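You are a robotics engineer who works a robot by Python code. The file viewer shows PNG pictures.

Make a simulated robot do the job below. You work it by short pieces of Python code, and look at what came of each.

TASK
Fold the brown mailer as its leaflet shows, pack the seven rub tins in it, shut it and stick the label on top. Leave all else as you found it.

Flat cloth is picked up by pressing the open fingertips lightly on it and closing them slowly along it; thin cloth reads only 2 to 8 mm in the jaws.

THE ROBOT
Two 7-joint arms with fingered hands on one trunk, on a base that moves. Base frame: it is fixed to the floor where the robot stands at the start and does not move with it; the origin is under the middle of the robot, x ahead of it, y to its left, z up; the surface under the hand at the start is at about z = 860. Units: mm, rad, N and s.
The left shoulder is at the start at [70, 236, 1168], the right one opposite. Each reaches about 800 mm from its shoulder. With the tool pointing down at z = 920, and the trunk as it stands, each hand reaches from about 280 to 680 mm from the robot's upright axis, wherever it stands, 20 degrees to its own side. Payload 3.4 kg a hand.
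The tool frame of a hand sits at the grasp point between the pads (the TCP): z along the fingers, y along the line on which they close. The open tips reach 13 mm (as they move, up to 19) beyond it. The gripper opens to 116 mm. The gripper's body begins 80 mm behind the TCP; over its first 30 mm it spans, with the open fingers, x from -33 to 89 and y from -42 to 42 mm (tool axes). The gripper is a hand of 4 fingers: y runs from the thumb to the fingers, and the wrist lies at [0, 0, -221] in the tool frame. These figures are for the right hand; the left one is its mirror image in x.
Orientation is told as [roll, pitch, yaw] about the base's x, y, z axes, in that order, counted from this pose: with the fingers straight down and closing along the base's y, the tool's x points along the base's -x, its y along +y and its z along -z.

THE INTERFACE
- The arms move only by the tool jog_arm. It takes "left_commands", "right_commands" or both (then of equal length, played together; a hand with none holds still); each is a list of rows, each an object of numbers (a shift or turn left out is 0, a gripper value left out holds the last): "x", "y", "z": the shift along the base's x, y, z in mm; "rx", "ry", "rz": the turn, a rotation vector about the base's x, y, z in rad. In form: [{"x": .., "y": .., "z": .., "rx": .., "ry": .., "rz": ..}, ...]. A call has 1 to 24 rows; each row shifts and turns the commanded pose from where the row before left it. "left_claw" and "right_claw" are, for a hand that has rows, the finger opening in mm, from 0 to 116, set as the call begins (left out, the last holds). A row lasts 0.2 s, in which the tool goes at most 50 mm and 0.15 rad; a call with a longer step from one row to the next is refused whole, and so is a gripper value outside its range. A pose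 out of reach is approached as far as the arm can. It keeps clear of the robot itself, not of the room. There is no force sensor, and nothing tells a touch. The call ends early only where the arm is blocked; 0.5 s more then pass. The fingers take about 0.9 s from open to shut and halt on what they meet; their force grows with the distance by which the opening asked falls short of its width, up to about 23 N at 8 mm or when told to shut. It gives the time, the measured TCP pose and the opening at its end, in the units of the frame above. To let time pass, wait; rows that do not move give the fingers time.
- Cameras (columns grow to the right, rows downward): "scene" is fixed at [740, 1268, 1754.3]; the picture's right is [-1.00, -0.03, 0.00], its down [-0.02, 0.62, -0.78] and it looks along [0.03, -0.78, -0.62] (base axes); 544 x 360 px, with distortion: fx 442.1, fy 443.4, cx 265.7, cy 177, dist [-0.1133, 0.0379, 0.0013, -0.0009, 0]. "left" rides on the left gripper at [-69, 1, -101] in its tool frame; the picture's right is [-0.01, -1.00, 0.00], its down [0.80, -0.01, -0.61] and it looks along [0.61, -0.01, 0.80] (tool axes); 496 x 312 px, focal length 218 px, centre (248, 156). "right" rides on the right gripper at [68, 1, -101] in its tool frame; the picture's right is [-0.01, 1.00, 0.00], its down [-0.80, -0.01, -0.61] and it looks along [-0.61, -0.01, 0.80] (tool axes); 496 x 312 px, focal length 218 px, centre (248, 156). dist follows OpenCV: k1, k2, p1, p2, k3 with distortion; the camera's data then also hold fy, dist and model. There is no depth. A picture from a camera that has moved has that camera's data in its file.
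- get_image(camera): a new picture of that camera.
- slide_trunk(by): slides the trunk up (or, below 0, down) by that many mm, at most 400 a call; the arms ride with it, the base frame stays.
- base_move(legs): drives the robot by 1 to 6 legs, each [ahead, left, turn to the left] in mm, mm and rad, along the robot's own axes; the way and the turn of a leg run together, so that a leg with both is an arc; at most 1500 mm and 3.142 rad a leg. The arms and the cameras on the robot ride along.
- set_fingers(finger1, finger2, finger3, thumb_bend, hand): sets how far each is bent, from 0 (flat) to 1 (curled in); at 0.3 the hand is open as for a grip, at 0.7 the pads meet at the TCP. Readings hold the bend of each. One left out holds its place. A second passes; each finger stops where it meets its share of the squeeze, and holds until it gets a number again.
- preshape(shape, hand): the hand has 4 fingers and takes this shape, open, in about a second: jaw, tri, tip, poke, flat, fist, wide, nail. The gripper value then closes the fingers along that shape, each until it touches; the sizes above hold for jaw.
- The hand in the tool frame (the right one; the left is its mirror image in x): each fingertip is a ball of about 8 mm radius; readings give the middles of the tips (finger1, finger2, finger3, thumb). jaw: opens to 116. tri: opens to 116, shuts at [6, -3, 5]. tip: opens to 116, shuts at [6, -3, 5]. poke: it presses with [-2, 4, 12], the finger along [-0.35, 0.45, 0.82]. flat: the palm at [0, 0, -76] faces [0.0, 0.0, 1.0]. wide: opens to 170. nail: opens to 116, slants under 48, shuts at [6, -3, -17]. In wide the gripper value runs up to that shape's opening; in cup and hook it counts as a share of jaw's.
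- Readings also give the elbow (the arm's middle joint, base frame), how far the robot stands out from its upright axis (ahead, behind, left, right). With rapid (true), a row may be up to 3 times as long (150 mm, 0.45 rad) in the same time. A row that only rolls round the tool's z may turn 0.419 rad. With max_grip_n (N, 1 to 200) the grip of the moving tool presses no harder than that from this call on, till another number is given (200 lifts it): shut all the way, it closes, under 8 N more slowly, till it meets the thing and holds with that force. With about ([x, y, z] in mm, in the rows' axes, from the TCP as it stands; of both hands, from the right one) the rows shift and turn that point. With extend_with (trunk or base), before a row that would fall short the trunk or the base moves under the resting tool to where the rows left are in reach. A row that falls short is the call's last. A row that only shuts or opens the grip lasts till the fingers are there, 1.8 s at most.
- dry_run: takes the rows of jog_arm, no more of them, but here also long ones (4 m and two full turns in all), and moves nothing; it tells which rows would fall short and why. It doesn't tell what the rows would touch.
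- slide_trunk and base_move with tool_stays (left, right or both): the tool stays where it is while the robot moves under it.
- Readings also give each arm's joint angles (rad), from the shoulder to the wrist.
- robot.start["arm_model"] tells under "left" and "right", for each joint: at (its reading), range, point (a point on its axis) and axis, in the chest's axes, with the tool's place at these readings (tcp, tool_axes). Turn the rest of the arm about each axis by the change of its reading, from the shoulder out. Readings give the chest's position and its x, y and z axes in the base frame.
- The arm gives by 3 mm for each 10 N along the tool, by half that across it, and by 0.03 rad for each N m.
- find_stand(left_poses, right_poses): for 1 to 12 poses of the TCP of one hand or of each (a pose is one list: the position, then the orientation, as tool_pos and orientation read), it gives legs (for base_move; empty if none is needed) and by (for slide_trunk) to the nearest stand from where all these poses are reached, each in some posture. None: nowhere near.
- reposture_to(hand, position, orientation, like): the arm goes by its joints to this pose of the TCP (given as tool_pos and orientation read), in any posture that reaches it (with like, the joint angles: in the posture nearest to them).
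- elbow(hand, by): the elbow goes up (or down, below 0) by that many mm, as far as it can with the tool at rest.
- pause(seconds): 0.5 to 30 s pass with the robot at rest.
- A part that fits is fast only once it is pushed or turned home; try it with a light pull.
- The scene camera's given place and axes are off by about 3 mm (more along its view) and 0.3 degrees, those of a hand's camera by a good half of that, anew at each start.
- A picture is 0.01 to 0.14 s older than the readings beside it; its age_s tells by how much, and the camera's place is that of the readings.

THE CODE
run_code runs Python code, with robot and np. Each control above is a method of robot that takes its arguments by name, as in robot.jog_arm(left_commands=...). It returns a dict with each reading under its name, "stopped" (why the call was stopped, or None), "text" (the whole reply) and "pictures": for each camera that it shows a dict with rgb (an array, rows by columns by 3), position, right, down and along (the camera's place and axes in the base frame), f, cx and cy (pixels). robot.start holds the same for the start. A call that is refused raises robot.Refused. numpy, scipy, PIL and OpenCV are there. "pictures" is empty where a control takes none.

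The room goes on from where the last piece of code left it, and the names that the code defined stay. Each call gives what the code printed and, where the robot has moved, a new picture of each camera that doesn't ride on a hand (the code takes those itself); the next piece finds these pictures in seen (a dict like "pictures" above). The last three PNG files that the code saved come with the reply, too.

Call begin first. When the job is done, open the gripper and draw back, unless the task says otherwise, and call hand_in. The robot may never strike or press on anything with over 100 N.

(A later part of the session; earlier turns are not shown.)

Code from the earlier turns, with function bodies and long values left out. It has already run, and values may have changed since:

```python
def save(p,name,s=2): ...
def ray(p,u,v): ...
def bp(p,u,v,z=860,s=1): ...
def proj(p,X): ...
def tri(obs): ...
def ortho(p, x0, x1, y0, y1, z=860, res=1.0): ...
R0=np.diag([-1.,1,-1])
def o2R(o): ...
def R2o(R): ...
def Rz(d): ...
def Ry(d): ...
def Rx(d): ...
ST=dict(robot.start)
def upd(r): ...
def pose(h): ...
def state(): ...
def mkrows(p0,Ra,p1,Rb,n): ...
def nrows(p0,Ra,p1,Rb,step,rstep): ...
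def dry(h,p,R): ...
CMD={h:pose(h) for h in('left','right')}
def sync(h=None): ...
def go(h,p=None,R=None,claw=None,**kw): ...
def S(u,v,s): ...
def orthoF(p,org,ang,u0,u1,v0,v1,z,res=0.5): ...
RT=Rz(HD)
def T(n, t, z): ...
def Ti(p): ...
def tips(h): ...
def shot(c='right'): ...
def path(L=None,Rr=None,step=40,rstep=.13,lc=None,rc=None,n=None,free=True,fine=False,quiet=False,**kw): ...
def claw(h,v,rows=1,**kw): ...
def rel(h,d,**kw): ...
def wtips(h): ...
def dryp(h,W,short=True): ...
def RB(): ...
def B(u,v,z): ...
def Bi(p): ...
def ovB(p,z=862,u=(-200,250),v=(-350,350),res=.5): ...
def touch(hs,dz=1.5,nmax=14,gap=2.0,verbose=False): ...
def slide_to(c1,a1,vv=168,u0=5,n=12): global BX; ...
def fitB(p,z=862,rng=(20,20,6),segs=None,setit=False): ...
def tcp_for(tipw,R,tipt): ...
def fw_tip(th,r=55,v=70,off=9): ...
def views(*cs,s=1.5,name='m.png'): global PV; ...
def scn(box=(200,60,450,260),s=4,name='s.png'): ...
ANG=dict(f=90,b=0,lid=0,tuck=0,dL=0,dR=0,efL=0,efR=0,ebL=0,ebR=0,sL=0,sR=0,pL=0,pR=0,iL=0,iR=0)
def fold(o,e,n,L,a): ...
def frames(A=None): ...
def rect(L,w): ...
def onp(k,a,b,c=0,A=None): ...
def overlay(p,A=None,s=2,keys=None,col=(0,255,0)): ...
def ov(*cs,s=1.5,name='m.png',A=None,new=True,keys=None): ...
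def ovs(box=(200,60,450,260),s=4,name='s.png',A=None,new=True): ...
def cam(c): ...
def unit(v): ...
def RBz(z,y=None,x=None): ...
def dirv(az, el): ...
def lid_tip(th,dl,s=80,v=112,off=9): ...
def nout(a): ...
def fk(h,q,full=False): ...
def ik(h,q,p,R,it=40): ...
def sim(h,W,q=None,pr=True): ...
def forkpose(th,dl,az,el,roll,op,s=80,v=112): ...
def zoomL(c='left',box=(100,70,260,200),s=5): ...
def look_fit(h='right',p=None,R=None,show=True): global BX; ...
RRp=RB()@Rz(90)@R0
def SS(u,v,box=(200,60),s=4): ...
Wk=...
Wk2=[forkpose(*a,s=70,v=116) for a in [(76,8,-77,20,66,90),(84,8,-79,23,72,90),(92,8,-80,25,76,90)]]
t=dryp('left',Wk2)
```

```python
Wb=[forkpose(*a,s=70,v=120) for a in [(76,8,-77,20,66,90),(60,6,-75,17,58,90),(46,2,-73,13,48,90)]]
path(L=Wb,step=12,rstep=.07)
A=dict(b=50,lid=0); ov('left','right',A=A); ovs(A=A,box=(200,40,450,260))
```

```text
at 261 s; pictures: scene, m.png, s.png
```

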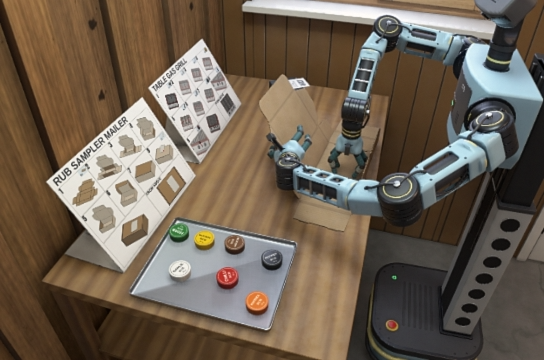

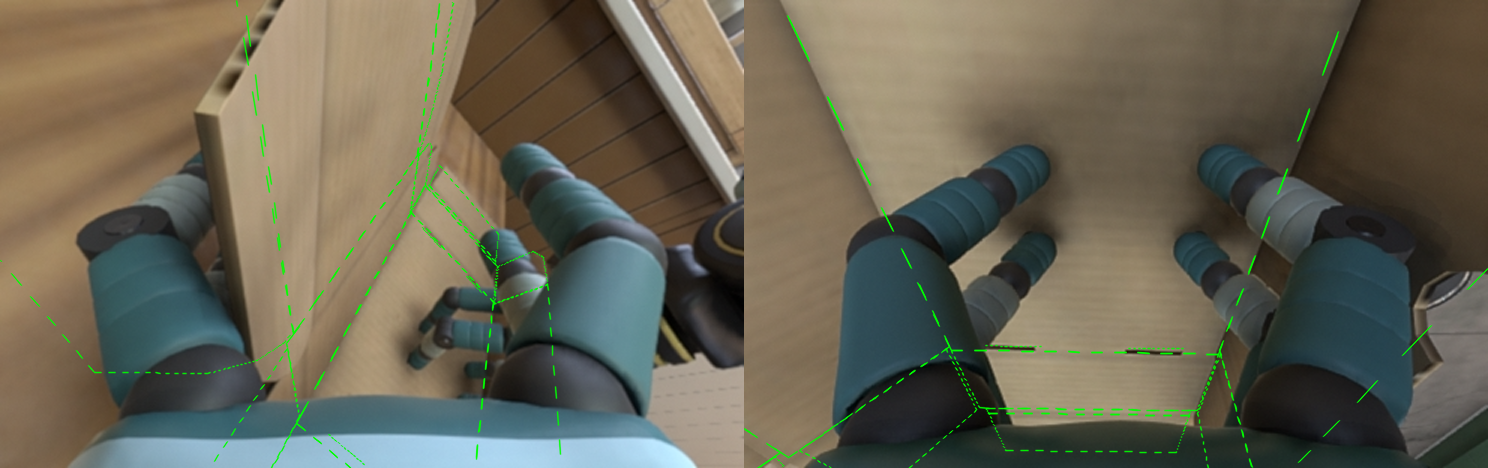

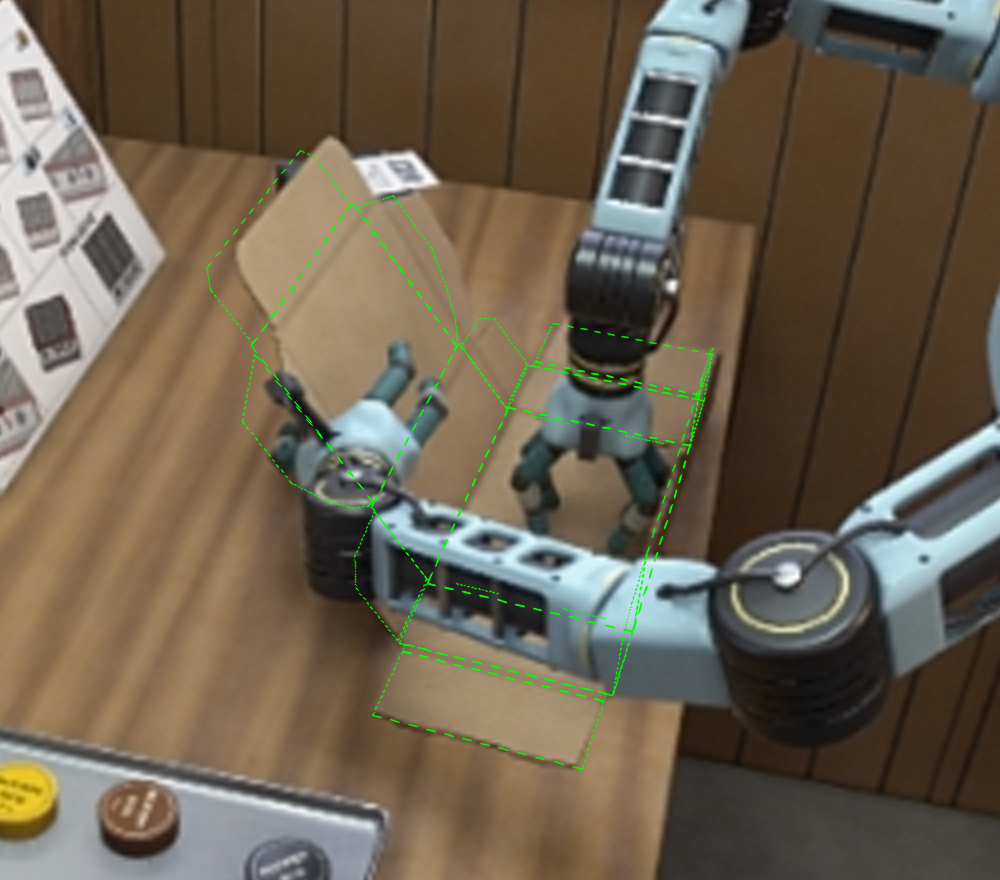

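```python
Wb2=[forkpose(38,0,-72,12,42,90,s=70,v=122)]
path(L=Wb2,step=12,rstep=.07)
RRp=RB()@Rz(90)@R0
print(dryp('right',[(B(-12,19,900),None),(B(0,-100,900),RRp),(B(5,-255,930),RRp),(B(5,-255,875),RRp)]))
path(Rr=[(CMD['right'][0]+[0,0,35],None),(B(0,-100,915),RRp),(B(5,-200,960),RRp)],step=25)
claw('right',110)
PV['right']=cam('right'); f=fitB(PV['right']); print(f)
A=dict(b=45,lid=0); ov('left','right',A=A); ovs(A=A,box=(200,40,450,260))
```

```text
every row is in reach
right err [ 0.9 -2.5 -7.2] 0.006
({'c': array([425.3, -10.7]), 'a': np.float64(-7.6958004922173995)}, np.float64(1.021), np.float64(30.1))
at 267 s; pictures: scene, m.png, s.png
```

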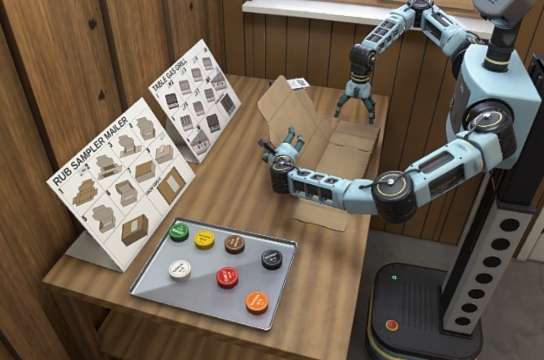

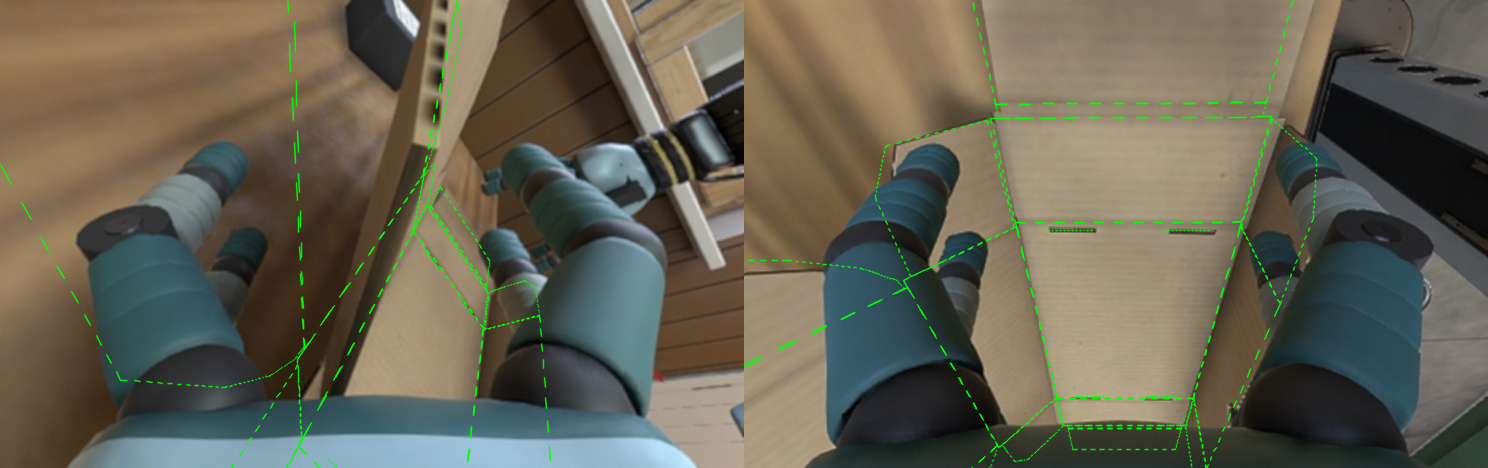

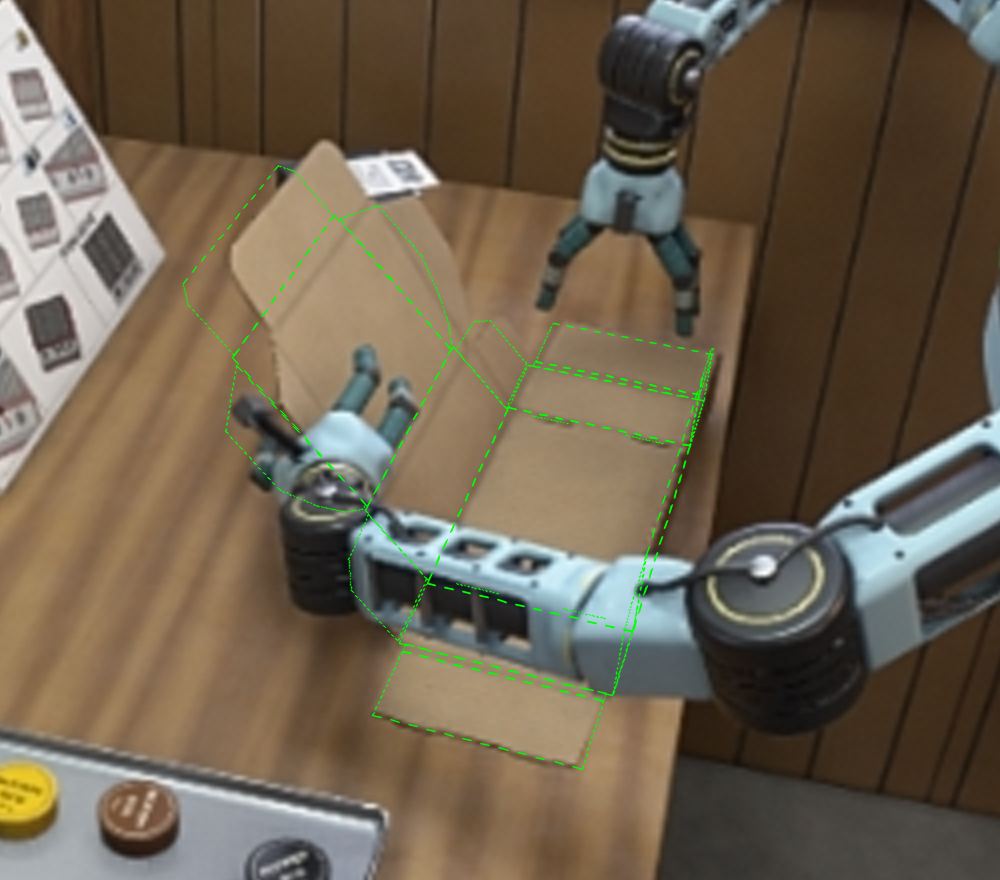

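```python
BX=dict(c=np.array([424.5,-11.5]),a=-7.3); RRp=RB()@Rz(90)@R0
go('right',B(3,-252,884),RRp,fine=True,step=20)
touch(['right'],dz=2.5,gap=6.5)
def forkpose2(th,dl,az,el,roll,op,s=70,v=112):
    R=RBz(dirv(az,el),y=nout(roll)); n=RB()@nout(th+dl)
    ts=[np.array([x,op/2+8,5.]) for x in(-19,19)]; dd=[(R@t)@n for t in ts]
    w=1/(1+np.exp((dd[0]-dd[1])/4)); tm=w*ts[0]+(1-w)*ts[1]
    p=tcp_for(lid_tip(th,dl,s,v),R,tm); p=p+n*((R@tm)@n-min(dd))
    return (p,R)
Wk3=[forkpose2(*a) for a in [(50,2,-74,15,52,100),(62,5,-75,18,60,100),(76,8,-77,20,66,100),(92,8,-81,26,77,100),(106,10,-86,34,85,100),(120,10,-92,44,90,100),(131,10,-96,52,90,100),(140,10,-98,57,90,100)]]
sim('left',Wk3); print(dryp('left',Wk3))
```

```text
right touch: cmd 866.5 meas 873.9 tips z [869.6 869.6 869.4 868.8] 
[1.1, 0.78, -1.32, 1.32, -0.5, 0.87, -2.52] err 0.000 elb [-206.  394. 1119.] wr [  78.  301. 1061.]
[1.13, 0.88, -1.32, 1.51, -0.6, 0.83, -2.55] err 0.000 elb [-223.  414. 1133.] wr [  56.  297. 1092.]
[1.14, 1.0, -1.31, 1.7, -0.65, 0.81, -2.57] err 0.000 elb [-247.  433. 1145.] wr [  24.  297. 1115.]
[1.13, 1.1, -1.29, 1.87, -0.78, 0.86, -2.65] err 0.000 elb [-270.  447. 1153.] wr [  -8.  293. 1131.]
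[1.17, 1.17, -1.32, 1.99, -0.91, 0.94, -2.66] err 0.000 elb [-283.  454. 1164.] wr [ -31.  284. 1146.]
[1.26, 1.18, -1.39, 2.09, -1.06, 1.03, -2.57] err 0.000 elb [-283.  456. 1174.] wr [ -47.  263. 1159.]
[1.33, 1.16, -1.47, 2.16, -1.19, 1.09, -2.43] err 0.000 elb [-276.  454. 1180.] wr [ -60.  238. 1163.]
[1.35, 1.14, -1.52, 2.22, -1.3, 1.11, -2.32] err 0.000 elb [-271.  452. 1180.] wr [ -74.  221. 1157.]
every row is in reach
at 273 s; pictures: scene
```

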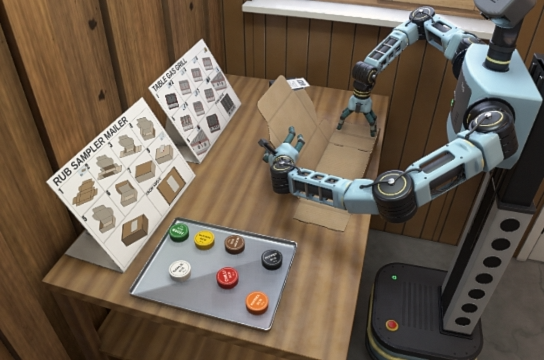

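```python
path(L=Wk3[:5],step=10,rstep=.07,lc=100)
A=dict(b=106,lid=10,dL=25); ov('left','right',A=A); ovs(A=A,box=(200,40,450,260))
```

```text
at 279 s; pictures: scene, m.png, s.png
```

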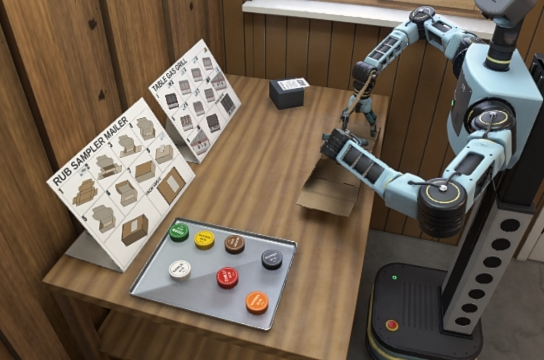

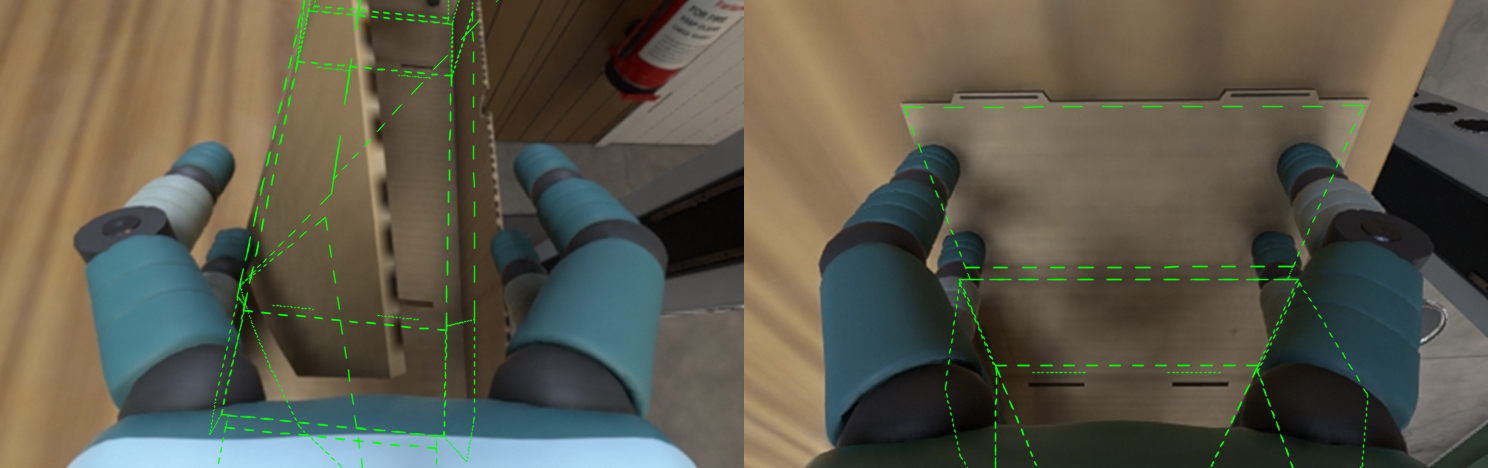

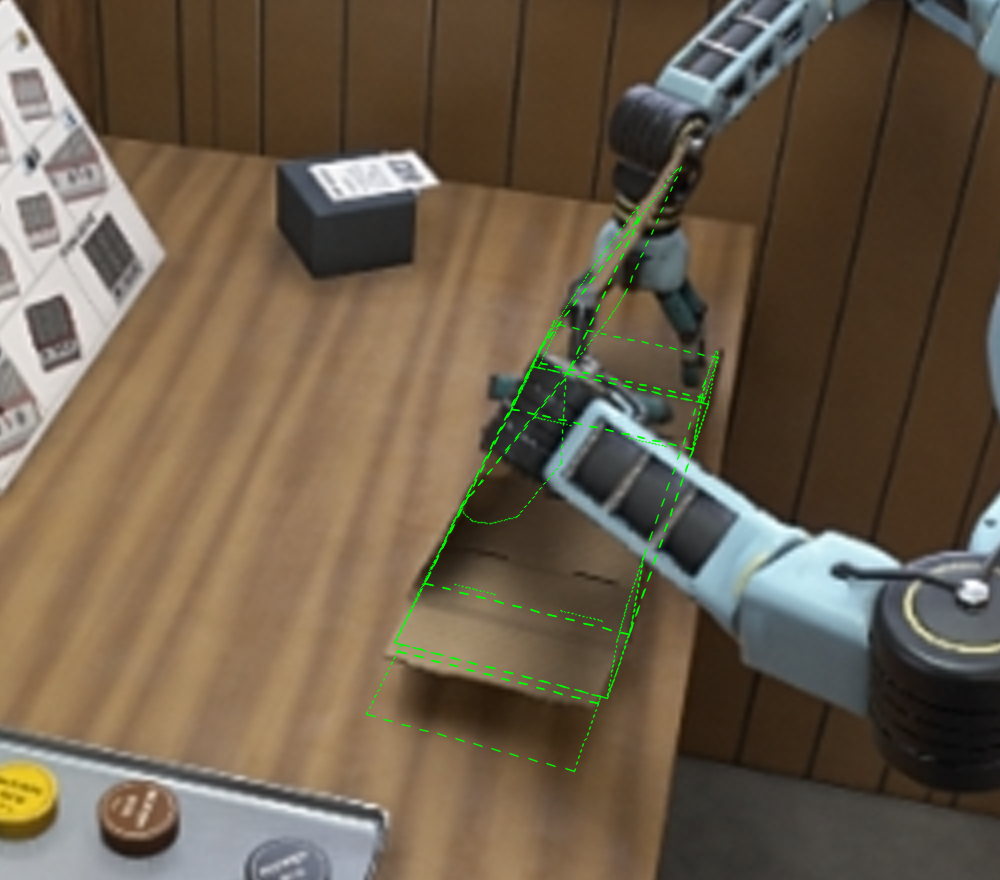

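```python
w=[forkpose2(106,10,-86,34,85,100,s=42,v=116)]
path(L=w,step=8,rstep=.07)
A=dict(b=106,lid=10,dL=40); ov('left','right',A=A,name='m1.png')
w=[forkpose2(113,10,-89,40,88,100,s=40,v=116),forkpose2(120,10,-92,46,90,100,s=38,v=116)]
path(L=w,step=8,rstep=.07)
A=dict(b=120,lid=10,dL=40); ov('left','right',A=A); ovs(A=A,box=(200,40,450,260))
```

```text
at 282 s; pictures: scene, m1.png, m.png, s.png
```

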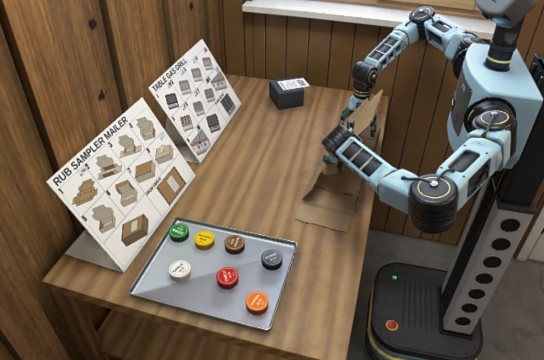

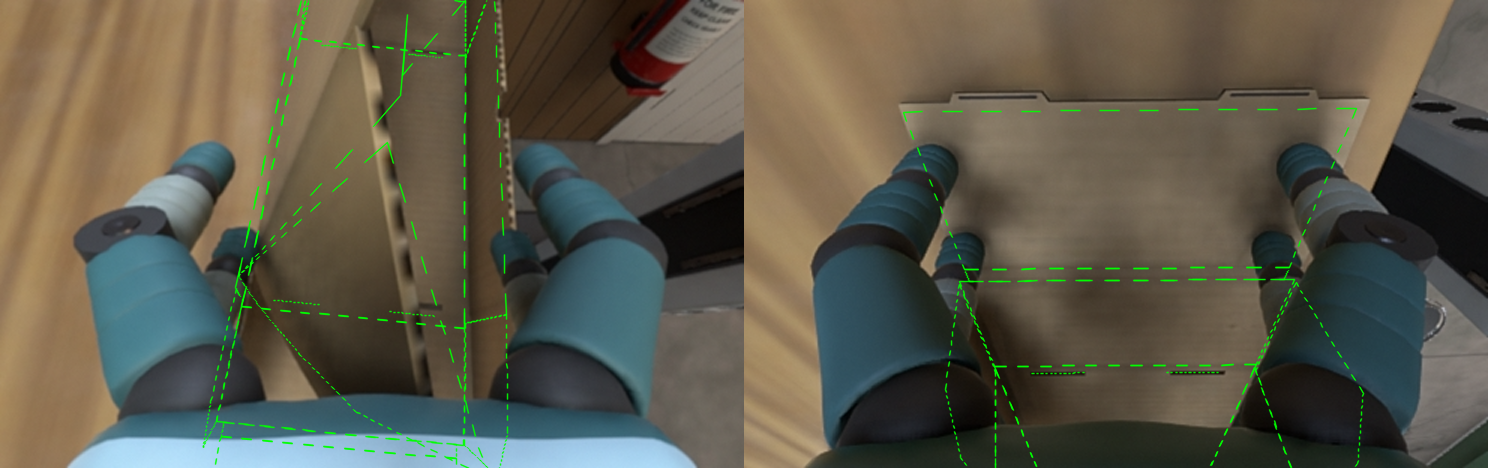

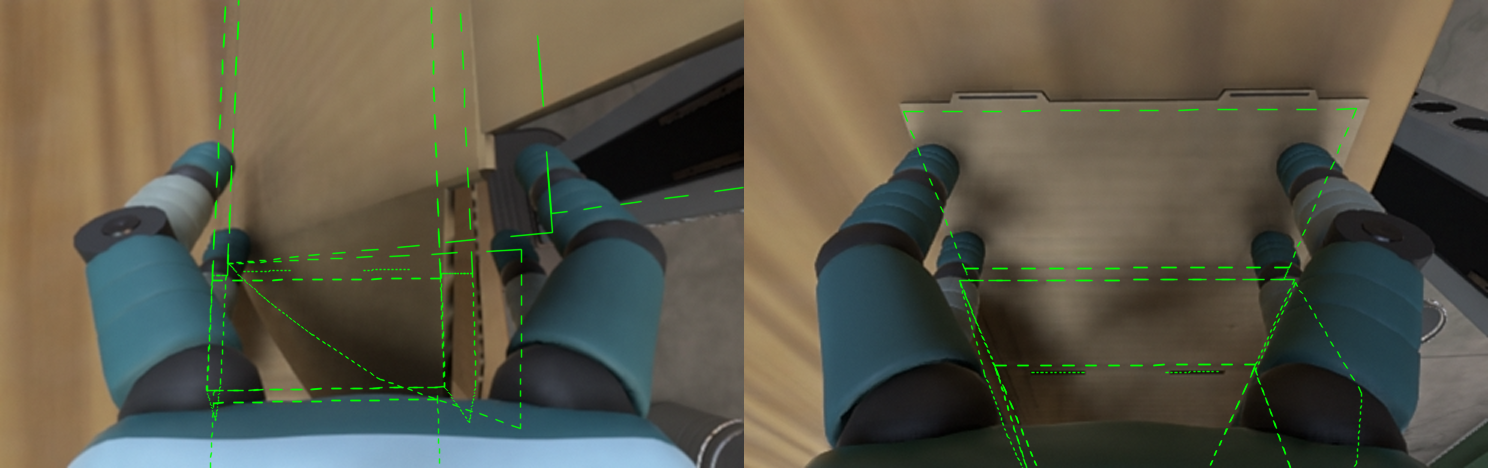

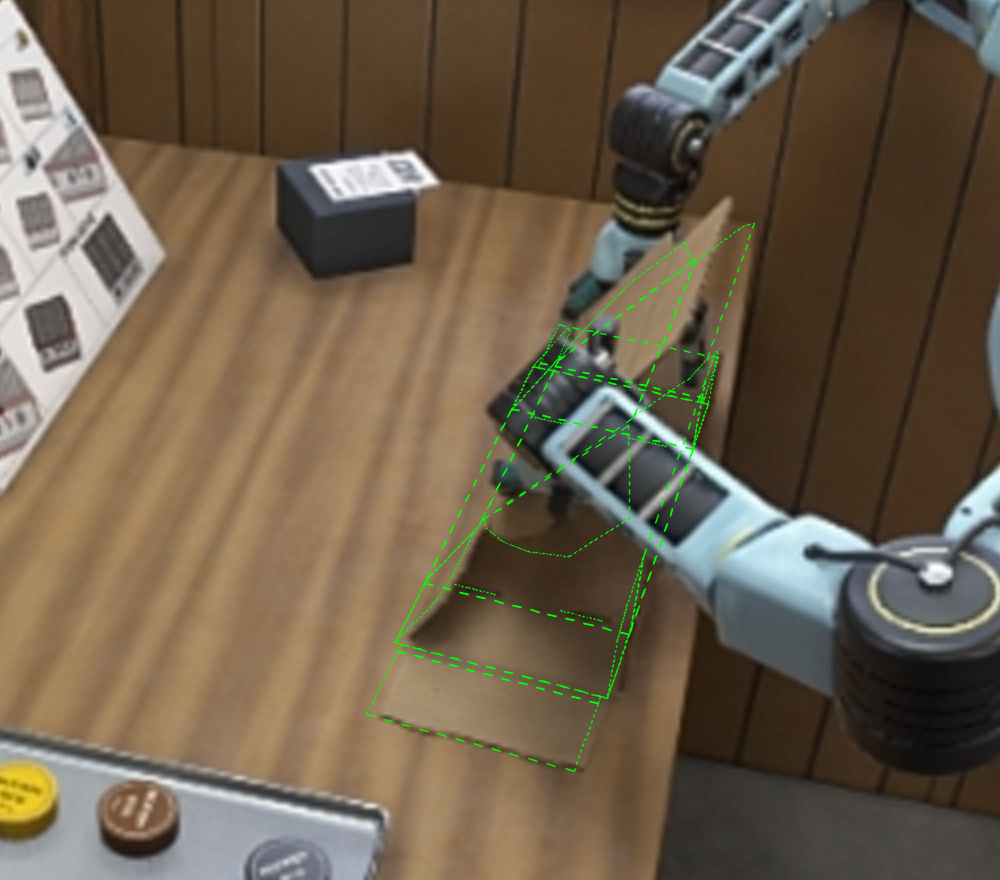

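```python
w=[forkpose2(131,4,-93,48,90,100,s=38,v=116),forkpose2(141,4,-94,50,90,100,s=38,v=116)]
print(dryp('left',w)); path(L=w,step=8,rstep=.07,fine=True)
A=dict(b=141,lid=4,dL=40); ov('left','right',A=A,name='m1.png'); ovs(A=A,box=(200,40,450,260),name='s1.png')
```

```text
every row is in reach
at 285 s; pictures: scene, m1.png, s1.png
```

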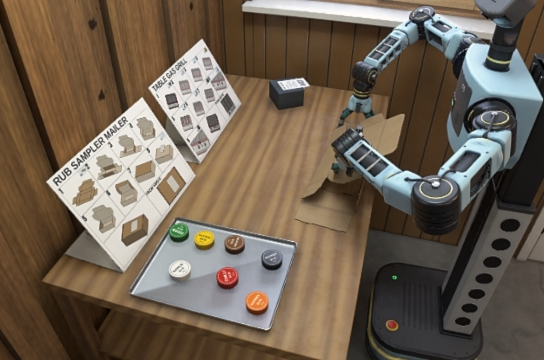

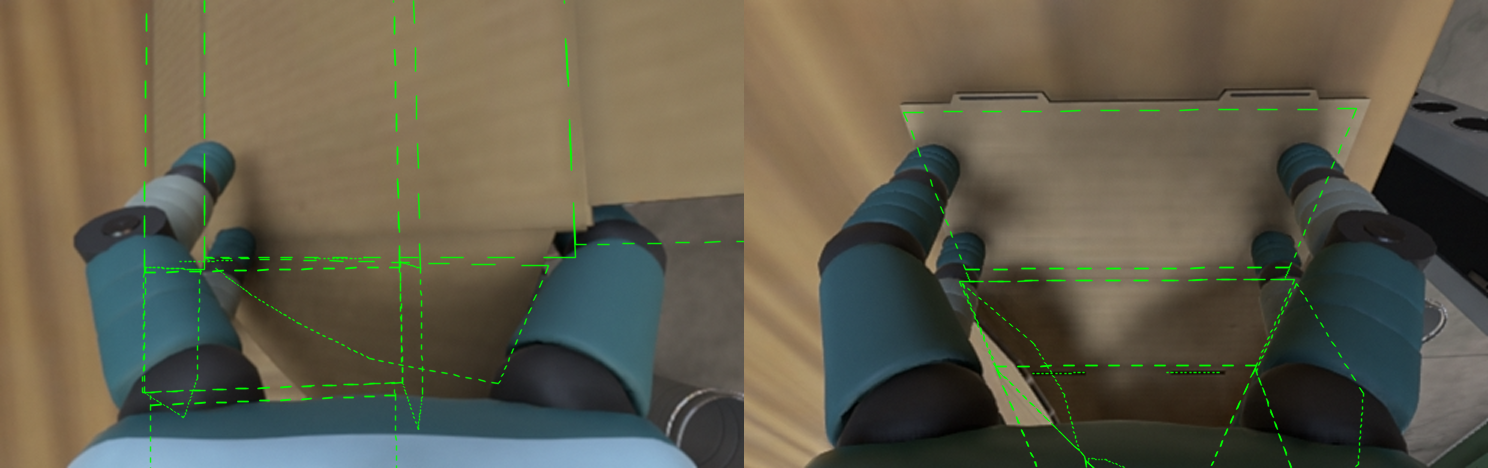

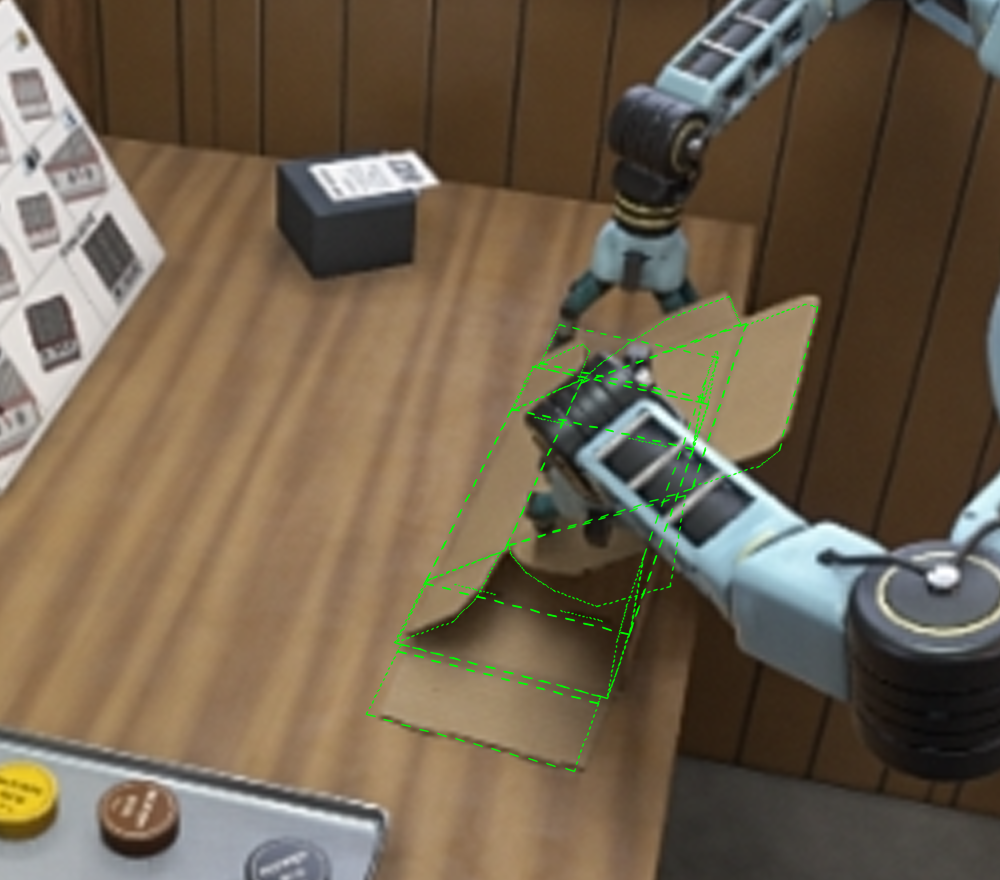

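```python
w=[forkpose2(*a,s=38,v=120) for a in [(128,2,-93,48,90,100),(114,0,-90,42,90,100),(100,0,-88,36,88,100),(82,0,-85,30,85,100)]]
path(L=w,step=10,rstep=.07)
A=dict(b=90,lid=0,dL=10); ov('left','right',A=A); ovs(A=A,box=(200,40,450,260))
```

```text
at 289 s; pictures: scene, m.png, s.png
```

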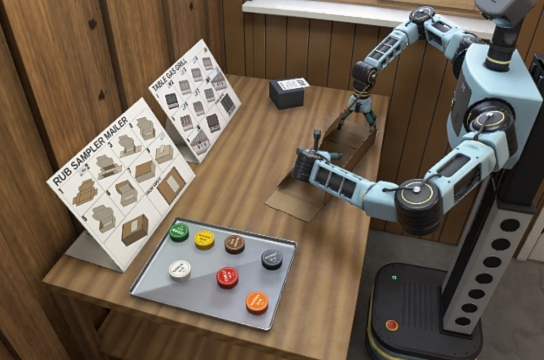

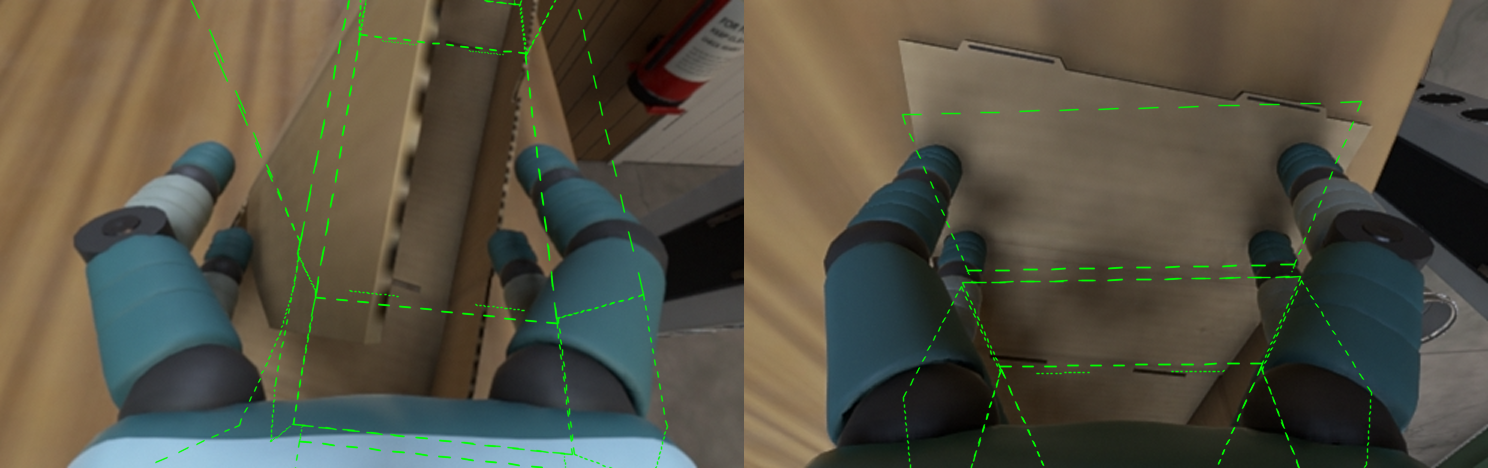

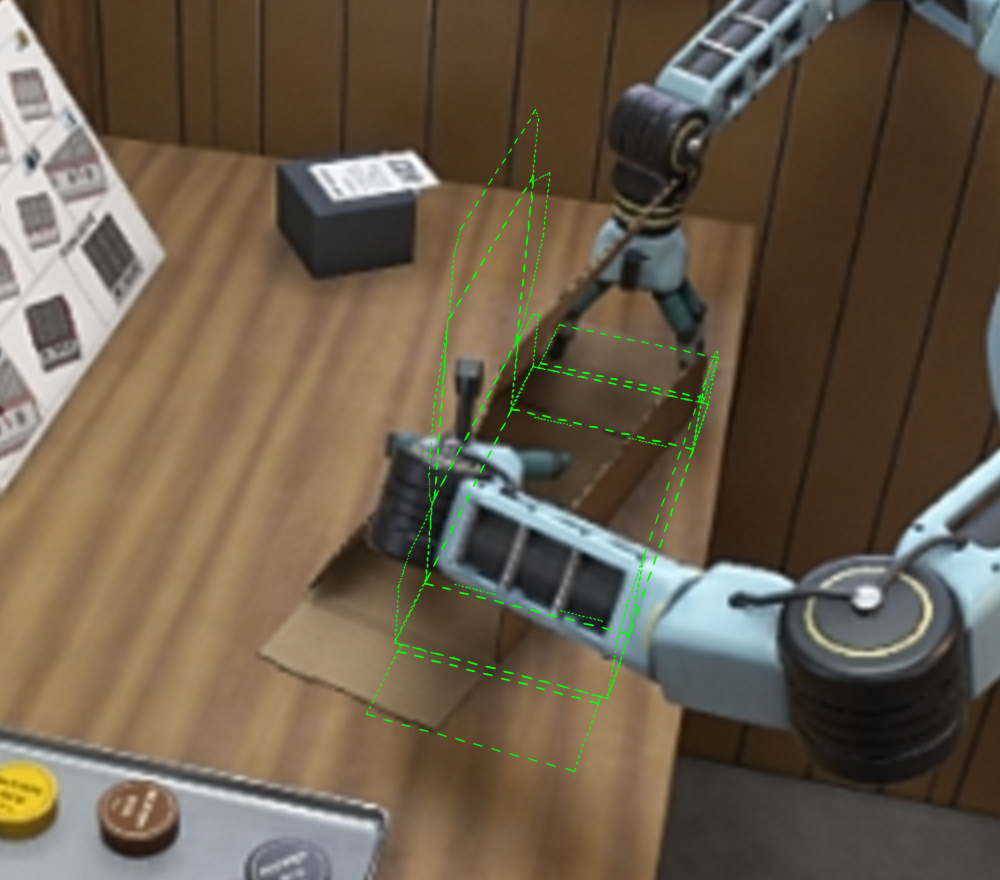

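```python
p,R=pose('left')
go('left',p-R[:,2]*60+RB()@np.array([12,0,0]),step=10)
views('left',name='m1.png')
p,R=pose('left')
go('left',p-R[:,2]*60,step=15)
ov('left','right',A=A); ovs(A=A,box=(200,40,450,260))
```

```text
at 293 s; pictures: scene, m1.png, m.png, s.png
```

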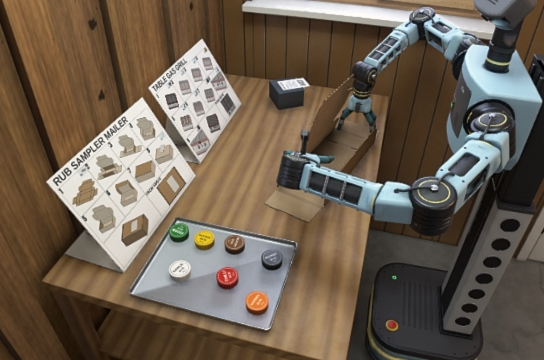

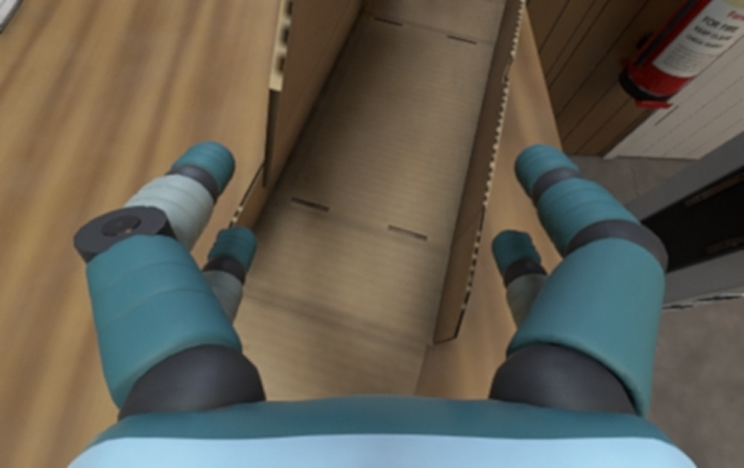

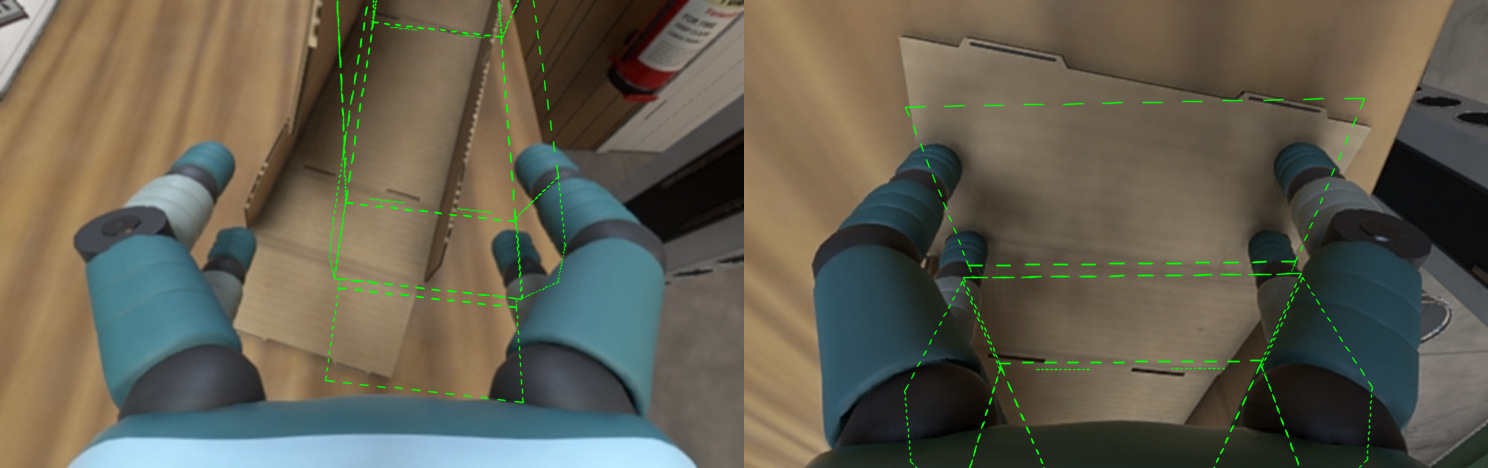

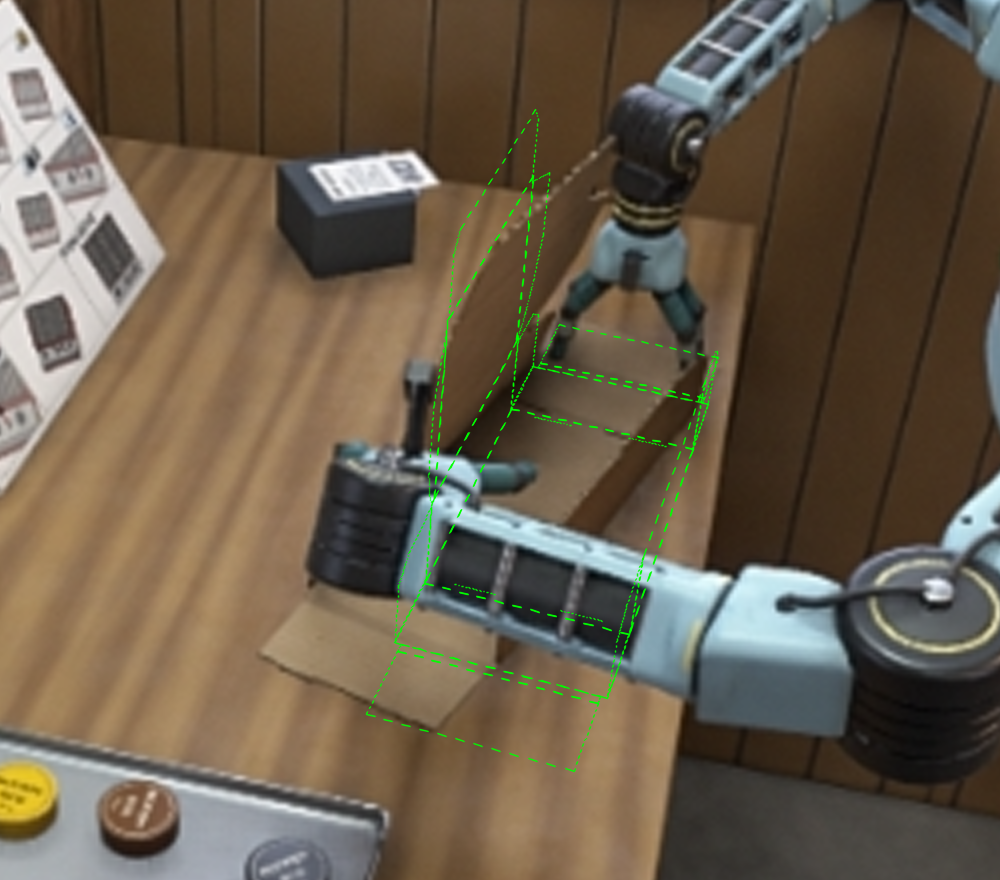

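```python
rel('right',[0,0,120],quiet=True,step=25)
BX=dict(c=np.array([480.,-17.]),a=-20.)
go('right',B(0,-215,990),RB()@Rx(10)@Rz(90)@R0,claw=116,fine=True)
PV['right']=cam('right'); f=fitB(PV['right'],rng=(24,24,6)); print(f); BX=f[0]
ANG.update(b=90,lid=0,dL=8)
ov('right',s=3,new=False); ovs(box=(200,40,450,260))
```

```text
({'c': array([471.1, -25.9]), 'a': np.float64(-18.363947209782406)}, np.float64(1.019), np.float64(23.1))
at 297 s; pictures: scene, m.png, s.png
```

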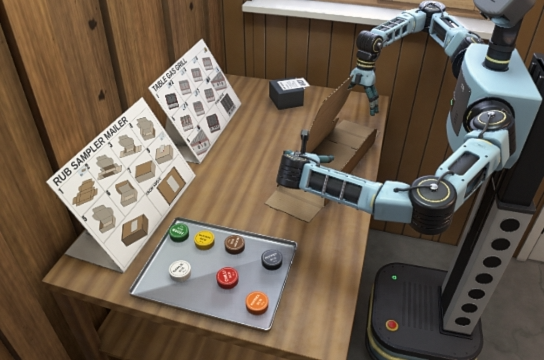

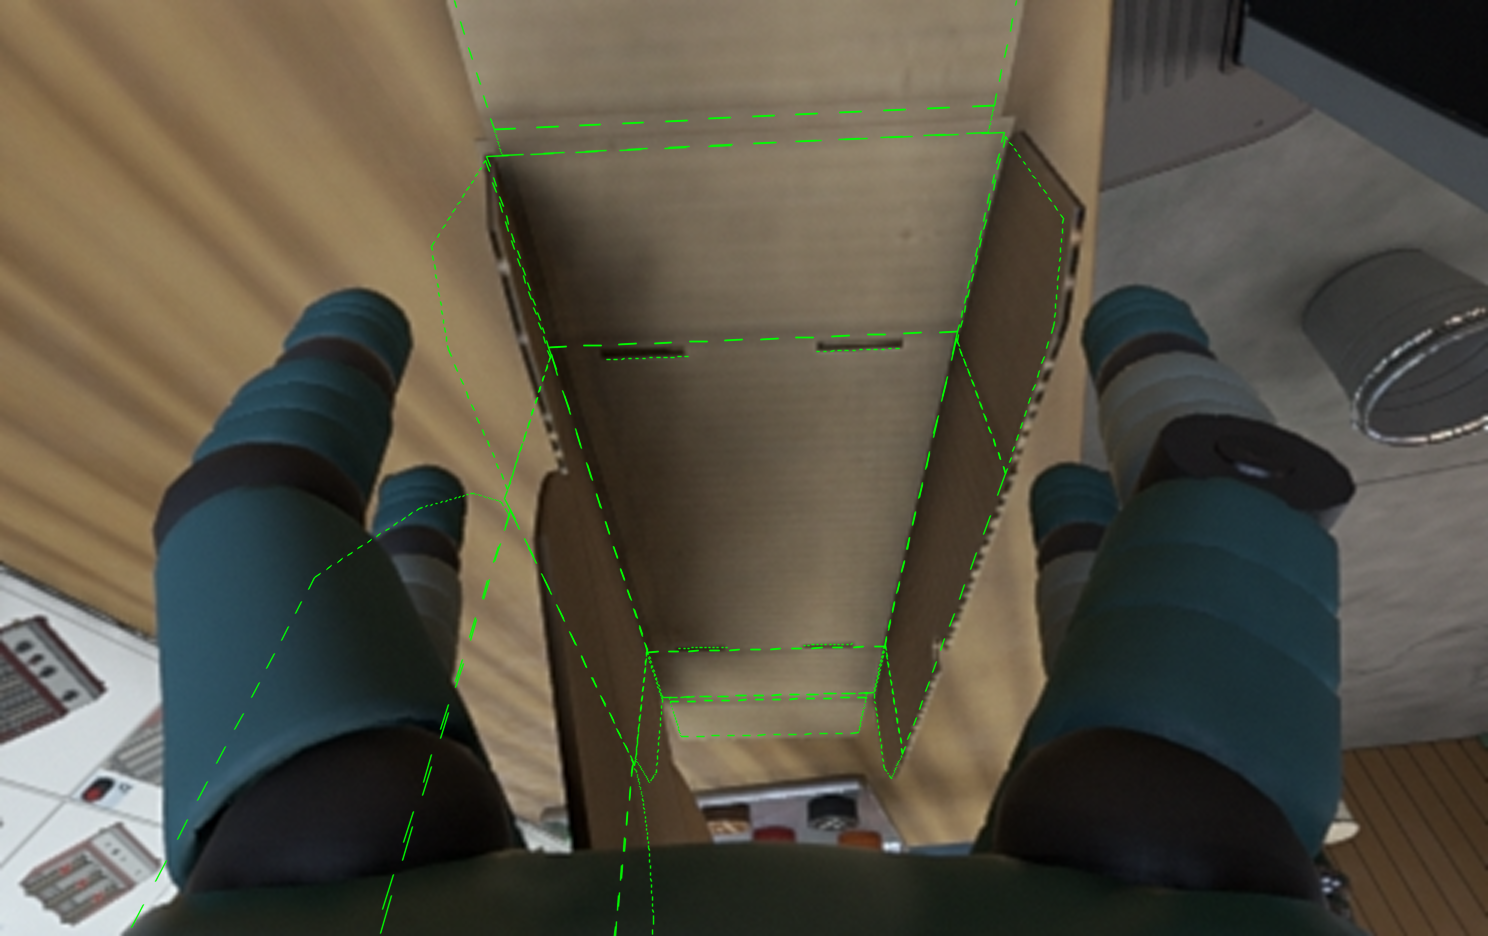

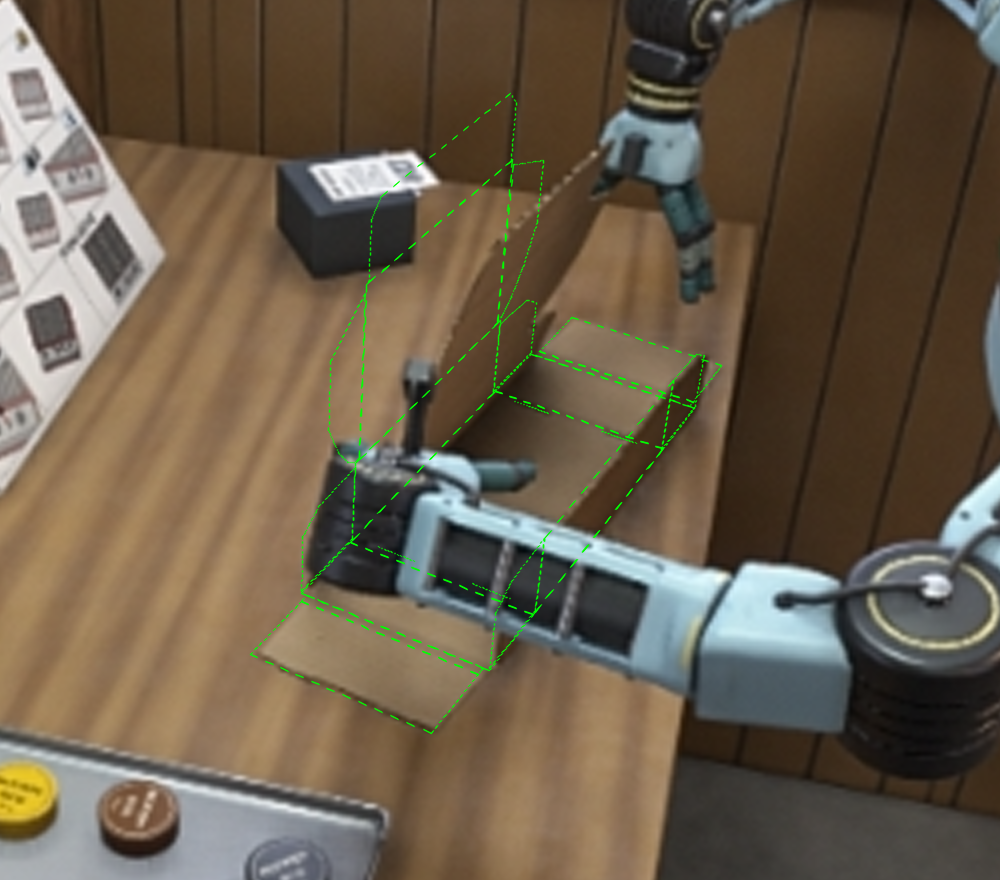

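```python
ANG.update(b=103,lid=4,f=89)
go('left',T(400,300,1060),RT@Rx(-25)@Rz(-30)@R0,claw=30)
def pinch_front(h='right',v=-25,z=903):
    R=RB()@Rz(90)@R0
    go(h,B(-84,v,975),R,claw=40)
    go(h,B(-84,v,z),R,fine=True,step=15)
    claw(h,0,rows=4); print('pinch',ST[h+'_opening'],tips(h)[:,1])
def drag(h,c1,a1,lift=0,n=None):
    global BX
    p,R=CMD[h]; pb=Bi(p); Rb=RB().T@R
    c0,a0=BX['c'].copy(),BX['a']; c1=np.array(c1,float); W=[]
    n=n or int(max(np.linalg.norm(c1-c0)/6,abs(a1-a0)/1.5,2))
    if lift: W.append((p+[0,0,lift],None))
    for s in np.linspace(0,1,n+1)[1:]:
        BX=dict(c=c0+(c1-c0)*s,a=a0+(a1-a0)*s); W.append((B(*pb)+[0,0,lift],RB()@Rb))
    if lift: W.append((B(*pb),None))
    path(**{('L' if h=='left' else 'Rr'):W},free=False)
go('right',B(-84,-170,1000),RB()@Rz(90)@R0,claw=40)
pinch_front()
drag('right',[440,-20],-1)
ov('right','left'); ovs(box=(200,40,450,260))
```

```text
STOPPED: stopped in row 5 (right hand): the arm was blocked; the commanded pose is now the measured one
!! ['stopped in row 5 (right hand): the arm was blocked; the commanded pose is now the measured one']
pinch 13.7 [  8.9   8.1 -23.7  -1.2]
right err [ 3.  -1.4  5.7] 0.032
at 310 s; pictures: scene, m.png, s.png
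```

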